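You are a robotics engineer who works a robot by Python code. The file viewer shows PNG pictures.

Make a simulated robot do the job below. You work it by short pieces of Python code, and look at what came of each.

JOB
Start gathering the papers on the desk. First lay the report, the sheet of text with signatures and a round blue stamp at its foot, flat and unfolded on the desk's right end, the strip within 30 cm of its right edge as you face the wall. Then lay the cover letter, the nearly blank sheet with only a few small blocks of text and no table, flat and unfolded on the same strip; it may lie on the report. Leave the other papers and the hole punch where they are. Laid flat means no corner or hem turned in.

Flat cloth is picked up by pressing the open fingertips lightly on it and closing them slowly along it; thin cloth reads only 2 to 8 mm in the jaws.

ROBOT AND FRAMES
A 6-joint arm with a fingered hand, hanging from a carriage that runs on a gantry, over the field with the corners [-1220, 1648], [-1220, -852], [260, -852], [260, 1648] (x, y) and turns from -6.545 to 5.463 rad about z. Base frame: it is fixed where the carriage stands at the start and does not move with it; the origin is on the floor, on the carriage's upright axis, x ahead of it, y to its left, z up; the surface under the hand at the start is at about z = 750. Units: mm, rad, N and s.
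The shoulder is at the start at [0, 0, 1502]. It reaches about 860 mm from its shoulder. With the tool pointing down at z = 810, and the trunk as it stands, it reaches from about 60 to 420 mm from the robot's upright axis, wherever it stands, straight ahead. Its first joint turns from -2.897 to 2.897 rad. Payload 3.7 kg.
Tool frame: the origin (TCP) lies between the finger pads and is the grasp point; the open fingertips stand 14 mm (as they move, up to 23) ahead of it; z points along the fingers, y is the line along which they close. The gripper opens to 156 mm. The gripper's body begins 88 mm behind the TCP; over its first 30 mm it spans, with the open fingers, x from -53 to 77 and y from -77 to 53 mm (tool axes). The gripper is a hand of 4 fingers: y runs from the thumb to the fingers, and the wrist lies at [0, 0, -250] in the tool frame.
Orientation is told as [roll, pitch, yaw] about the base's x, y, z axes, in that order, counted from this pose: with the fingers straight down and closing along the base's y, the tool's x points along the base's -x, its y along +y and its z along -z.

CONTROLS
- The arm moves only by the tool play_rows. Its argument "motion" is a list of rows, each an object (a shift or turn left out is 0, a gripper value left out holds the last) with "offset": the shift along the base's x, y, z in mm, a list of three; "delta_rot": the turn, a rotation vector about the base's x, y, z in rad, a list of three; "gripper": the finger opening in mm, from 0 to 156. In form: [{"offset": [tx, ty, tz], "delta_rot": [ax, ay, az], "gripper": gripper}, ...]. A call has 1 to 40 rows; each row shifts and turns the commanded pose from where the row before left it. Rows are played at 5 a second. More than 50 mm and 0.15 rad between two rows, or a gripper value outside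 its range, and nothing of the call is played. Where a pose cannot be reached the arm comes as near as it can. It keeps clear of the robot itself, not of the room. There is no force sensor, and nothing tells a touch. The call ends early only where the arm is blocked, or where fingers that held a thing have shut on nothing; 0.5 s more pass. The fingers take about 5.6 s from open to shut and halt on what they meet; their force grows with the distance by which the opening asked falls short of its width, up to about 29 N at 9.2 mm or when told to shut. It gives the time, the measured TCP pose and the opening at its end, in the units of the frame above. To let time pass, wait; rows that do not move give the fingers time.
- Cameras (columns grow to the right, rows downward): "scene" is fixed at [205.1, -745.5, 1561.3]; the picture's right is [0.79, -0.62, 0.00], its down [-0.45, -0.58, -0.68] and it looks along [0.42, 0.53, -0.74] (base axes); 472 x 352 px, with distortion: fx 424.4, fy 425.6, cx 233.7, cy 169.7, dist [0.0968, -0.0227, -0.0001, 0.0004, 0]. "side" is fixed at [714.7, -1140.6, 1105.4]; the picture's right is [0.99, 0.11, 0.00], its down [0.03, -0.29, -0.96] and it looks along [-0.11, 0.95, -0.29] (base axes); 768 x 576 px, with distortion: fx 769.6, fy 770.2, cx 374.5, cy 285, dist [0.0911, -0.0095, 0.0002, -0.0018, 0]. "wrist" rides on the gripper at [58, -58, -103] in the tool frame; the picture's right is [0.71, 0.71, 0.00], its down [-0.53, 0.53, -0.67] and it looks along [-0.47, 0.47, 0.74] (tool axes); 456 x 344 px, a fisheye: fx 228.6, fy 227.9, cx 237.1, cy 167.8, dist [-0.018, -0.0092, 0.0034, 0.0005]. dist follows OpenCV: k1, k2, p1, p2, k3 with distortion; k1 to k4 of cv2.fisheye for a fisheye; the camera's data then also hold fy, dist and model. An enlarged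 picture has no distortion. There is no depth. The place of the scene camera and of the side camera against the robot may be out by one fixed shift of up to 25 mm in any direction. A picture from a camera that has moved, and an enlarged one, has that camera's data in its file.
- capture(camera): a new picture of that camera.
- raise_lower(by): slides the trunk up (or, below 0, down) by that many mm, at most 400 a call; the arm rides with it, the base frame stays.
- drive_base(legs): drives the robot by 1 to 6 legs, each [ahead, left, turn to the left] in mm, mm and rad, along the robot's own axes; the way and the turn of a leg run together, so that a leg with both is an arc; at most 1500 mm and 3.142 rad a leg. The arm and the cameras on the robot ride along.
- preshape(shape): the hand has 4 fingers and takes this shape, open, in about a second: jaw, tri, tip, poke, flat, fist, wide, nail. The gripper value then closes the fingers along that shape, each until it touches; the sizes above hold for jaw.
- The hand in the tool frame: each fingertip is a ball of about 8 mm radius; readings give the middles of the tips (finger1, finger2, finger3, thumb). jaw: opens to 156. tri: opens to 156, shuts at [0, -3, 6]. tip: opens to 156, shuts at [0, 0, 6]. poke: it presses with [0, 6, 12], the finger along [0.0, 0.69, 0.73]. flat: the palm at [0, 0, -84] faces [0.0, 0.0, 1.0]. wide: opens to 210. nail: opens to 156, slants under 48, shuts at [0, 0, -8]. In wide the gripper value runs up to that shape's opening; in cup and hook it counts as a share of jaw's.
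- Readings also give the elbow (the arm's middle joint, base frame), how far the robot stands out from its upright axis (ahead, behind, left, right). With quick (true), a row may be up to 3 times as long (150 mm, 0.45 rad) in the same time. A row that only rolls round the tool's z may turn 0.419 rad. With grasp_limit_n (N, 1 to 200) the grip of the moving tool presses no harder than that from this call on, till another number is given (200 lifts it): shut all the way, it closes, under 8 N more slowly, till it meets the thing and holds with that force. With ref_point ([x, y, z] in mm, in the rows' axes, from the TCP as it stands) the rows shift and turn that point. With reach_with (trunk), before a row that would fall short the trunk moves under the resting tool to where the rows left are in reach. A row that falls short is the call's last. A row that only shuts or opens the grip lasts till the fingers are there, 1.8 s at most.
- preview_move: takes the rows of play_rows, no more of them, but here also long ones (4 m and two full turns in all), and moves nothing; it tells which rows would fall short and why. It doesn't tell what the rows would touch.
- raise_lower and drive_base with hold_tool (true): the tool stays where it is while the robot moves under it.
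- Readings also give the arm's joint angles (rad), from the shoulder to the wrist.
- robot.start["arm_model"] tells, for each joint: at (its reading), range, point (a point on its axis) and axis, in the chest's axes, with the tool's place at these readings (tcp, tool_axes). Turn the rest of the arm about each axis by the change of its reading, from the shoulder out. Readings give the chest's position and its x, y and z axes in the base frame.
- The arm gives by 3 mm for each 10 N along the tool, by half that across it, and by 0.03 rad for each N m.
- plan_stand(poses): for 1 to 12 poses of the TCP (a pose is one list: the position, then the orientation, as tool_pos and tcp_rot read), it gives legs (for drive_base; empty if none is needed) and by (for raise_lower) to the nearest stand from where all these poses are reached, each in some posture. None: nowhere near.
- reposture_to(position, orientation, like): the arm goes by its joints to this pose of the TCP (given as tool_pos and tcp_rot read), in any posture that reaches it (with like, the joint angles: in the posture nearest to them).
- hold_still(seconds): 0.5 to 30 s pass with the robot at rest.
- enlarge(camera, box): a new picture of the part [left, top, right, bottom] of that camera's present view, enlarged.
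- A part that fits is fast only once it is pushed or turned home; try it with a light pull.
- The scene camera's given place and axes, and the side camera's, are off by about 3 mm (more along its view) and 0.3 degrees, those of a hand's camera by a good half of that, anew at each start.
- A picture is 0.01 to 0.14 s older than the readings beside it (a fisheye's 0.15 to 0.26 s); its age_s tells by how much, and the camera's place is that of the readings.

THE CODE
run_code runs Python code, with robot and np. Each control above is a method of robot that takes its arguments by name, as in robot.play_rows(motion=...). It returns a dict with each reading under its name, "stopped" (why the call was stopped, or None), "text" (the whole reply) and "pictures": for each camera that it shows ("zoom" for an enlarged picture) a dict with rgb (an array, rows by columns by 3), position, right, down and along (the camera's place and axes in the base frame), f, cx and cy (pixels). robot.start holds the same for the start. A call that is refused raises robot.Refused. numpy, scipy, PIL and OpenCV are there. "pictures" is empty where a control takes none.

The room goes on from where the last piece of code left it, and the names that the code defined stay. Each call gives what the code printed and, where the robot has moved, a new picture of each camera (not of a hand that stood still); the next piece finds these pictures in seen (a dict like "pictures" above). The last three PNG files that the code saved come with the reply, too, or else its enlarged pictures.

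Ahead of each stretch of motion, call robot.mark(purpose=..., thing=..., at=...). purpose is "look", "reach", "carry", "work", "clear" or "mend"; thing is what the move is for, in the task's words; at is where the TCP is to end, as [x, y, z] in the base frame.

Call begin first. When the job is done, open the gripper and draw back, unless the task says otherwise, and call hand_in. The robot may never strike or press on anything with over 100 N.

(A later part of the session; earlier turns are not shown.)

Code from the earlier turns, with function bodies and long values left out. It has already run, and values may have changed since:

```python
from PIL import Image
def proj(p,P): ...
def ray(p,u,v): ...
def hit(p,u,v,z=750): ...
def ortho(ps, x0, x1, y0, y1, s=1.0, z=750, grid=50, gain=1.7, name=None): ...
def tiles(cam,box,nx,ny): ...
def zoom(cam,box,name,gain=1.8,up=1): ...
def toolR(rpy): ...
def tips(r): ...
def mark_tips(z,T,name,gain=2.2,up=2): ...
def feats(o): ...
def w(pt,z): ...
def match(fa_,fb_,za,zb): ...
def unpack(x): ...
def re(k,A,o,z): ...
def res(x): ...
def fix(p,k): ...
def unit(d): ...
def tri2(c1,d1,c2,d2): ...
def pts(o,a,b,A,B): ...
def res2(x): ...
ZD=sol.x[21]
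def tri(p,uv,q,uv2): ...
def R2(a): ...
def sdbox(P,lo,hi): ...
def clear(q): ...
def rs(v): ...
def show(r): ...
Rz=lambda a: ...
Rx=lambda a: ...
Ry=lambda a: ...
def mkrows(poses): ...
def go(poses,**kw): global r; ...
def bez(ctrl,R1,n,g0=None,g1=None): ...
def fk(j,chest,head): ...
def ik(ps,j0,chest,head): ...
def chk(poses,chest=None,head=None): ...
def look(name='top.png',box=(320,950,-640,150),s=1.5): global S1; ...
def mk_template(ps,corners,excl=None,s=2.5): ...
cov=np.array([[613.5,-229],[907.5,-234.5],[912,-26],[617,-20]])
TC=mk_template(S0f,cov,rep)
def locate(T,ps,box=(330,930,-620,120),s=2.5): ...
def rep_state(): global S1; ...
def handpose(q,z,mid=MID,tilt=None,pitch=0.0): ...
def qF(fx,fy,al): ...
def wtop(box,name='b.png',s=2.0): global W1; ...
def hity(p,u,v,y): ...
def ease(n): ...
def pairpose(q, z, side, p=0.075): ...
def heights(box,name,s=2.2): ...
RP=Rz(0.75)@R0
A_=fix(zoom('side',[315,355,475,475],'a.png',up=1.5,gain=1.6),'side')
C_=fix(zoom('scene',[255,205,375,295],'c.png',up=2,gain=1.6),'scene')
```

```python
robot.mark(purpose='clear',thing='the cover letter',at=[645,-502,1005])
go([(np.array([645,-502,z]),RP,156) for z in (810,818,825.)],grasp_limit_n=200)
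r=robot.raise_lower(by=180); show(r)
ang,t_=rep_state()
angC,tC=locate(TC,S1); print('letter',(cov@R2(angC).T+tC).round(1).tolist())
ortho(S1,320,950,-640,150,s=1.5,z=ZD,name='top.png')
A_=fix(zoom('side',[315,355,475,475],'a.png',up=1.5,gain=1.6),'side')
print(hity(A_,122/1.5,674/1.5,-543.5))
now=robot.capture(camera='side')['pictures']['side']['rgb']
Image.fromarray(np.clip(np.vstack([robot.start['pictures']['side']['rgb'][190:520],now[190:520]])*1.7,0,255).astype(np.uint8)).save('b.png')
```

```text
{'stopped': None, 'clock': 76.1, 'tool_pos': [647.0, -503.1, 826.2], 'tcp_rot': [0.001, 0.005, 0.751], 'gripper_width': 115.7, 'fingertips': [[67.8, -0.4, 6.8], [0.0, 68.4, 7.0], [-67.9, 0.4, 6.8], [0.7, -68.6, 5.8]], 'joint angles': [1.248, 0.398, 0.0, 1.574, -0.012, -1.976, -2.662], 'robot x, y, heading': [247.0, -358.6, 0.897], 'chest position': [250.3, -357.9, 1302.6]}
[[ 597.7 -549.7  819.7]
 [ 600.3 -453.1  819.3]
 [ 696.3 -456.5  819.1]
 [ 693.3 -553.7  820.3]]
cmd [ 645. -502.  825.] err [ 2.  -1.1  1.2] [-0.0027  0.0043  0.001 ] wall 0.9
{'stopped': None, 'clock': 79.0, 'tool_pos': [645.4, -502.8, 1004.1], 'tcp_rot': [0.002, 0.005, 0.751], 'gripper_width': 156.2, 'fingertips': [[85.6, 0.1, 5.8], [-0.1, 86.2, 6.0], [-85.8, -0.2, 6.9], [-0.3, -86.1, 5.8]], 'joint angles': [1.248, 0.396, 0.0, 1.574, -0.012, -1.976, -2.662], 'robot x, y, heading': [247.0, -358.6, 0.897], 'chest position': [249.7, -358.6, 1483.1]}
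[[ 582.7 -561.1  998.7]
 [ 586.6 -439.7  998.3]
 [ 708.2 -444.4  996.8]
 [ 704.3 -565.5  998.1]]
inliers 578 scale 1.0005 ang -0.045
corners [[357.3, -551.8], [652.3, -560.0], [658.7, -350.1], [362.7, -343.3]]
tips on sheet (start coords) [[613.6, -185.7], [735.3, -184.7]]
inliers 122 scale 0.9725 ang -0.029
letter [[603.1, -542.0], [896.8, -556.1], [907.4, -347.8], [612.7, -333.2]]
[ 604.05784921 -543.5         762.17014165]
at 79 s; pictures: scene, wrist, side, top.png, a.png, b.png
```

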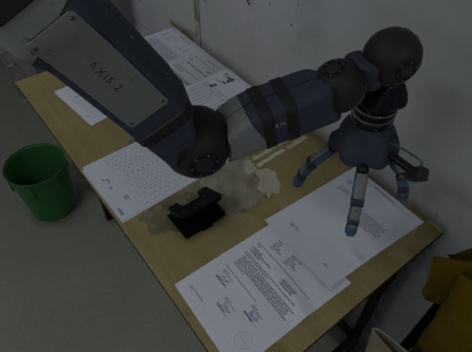

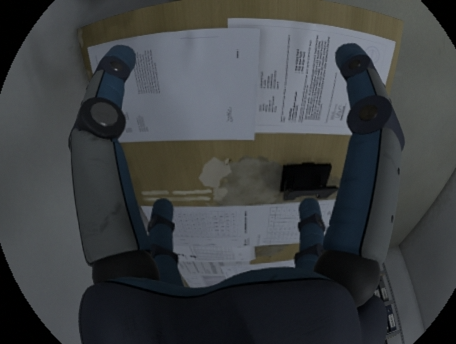

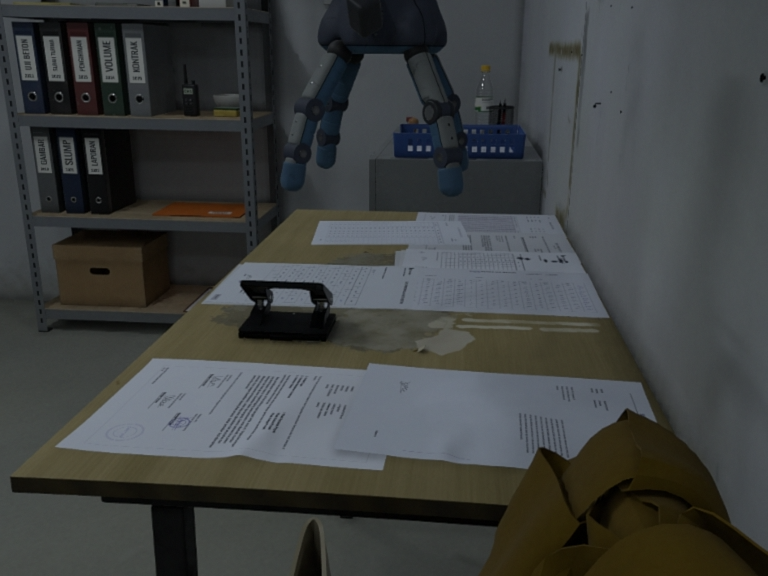

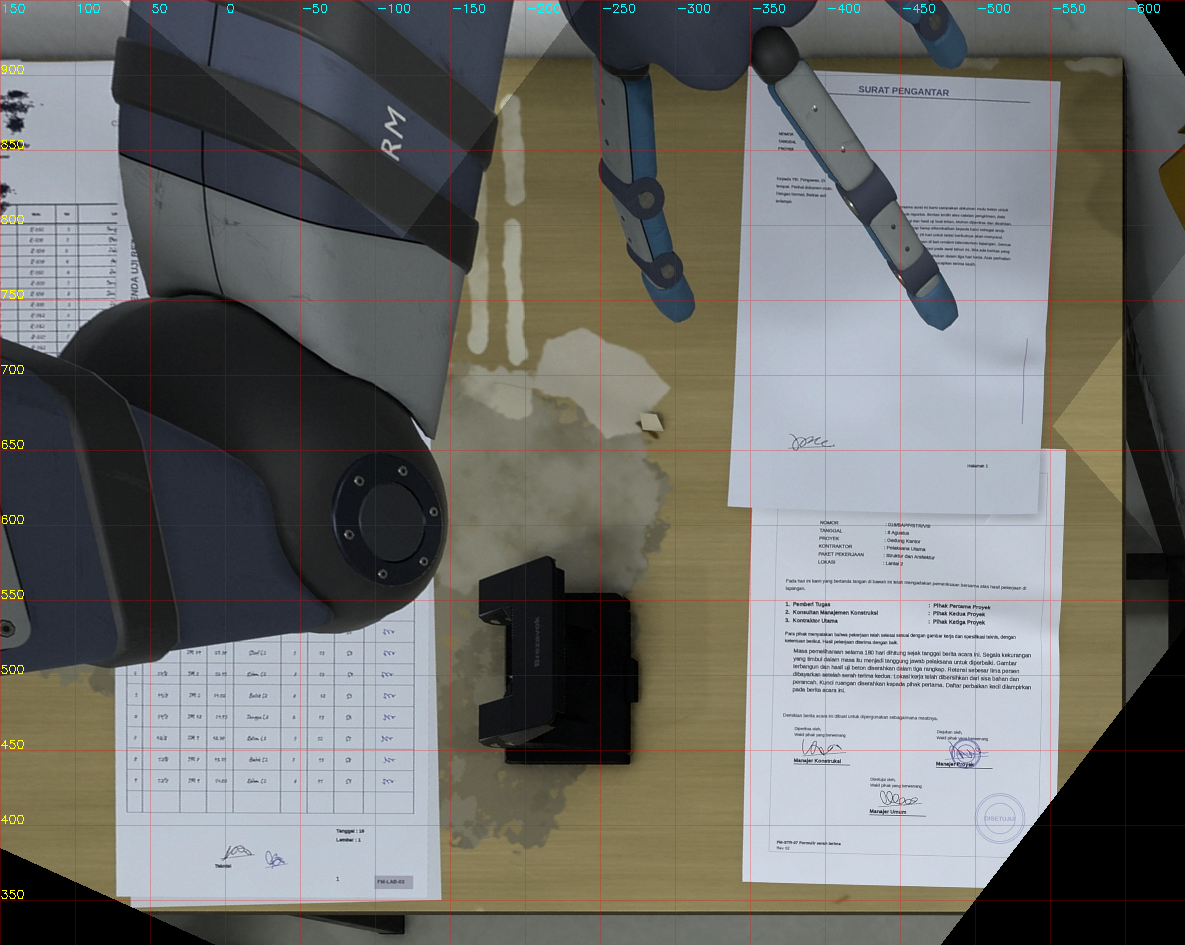

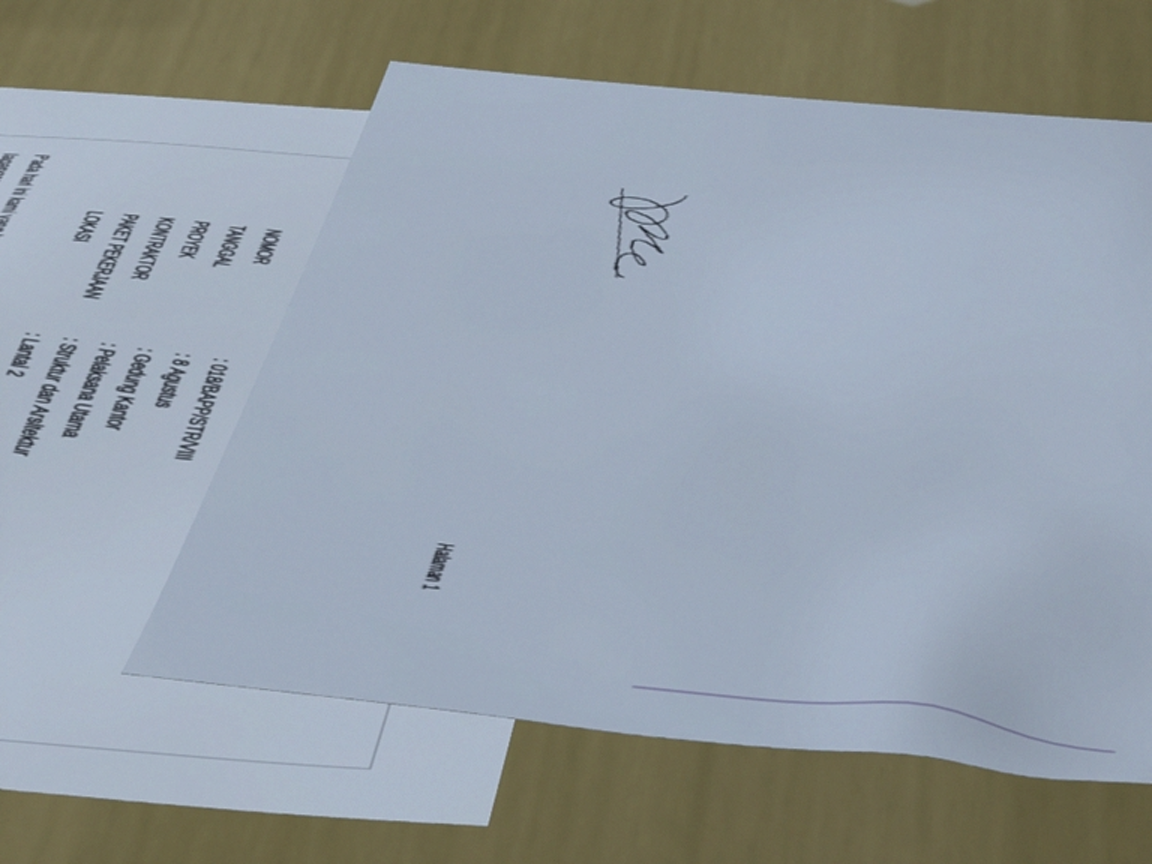

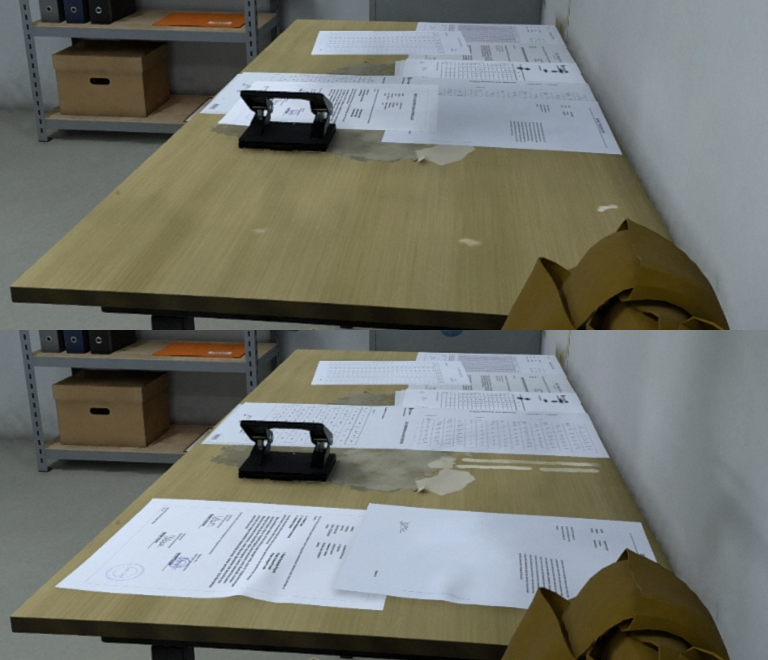

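Request:
hand_in()

```text
Handed in.
```

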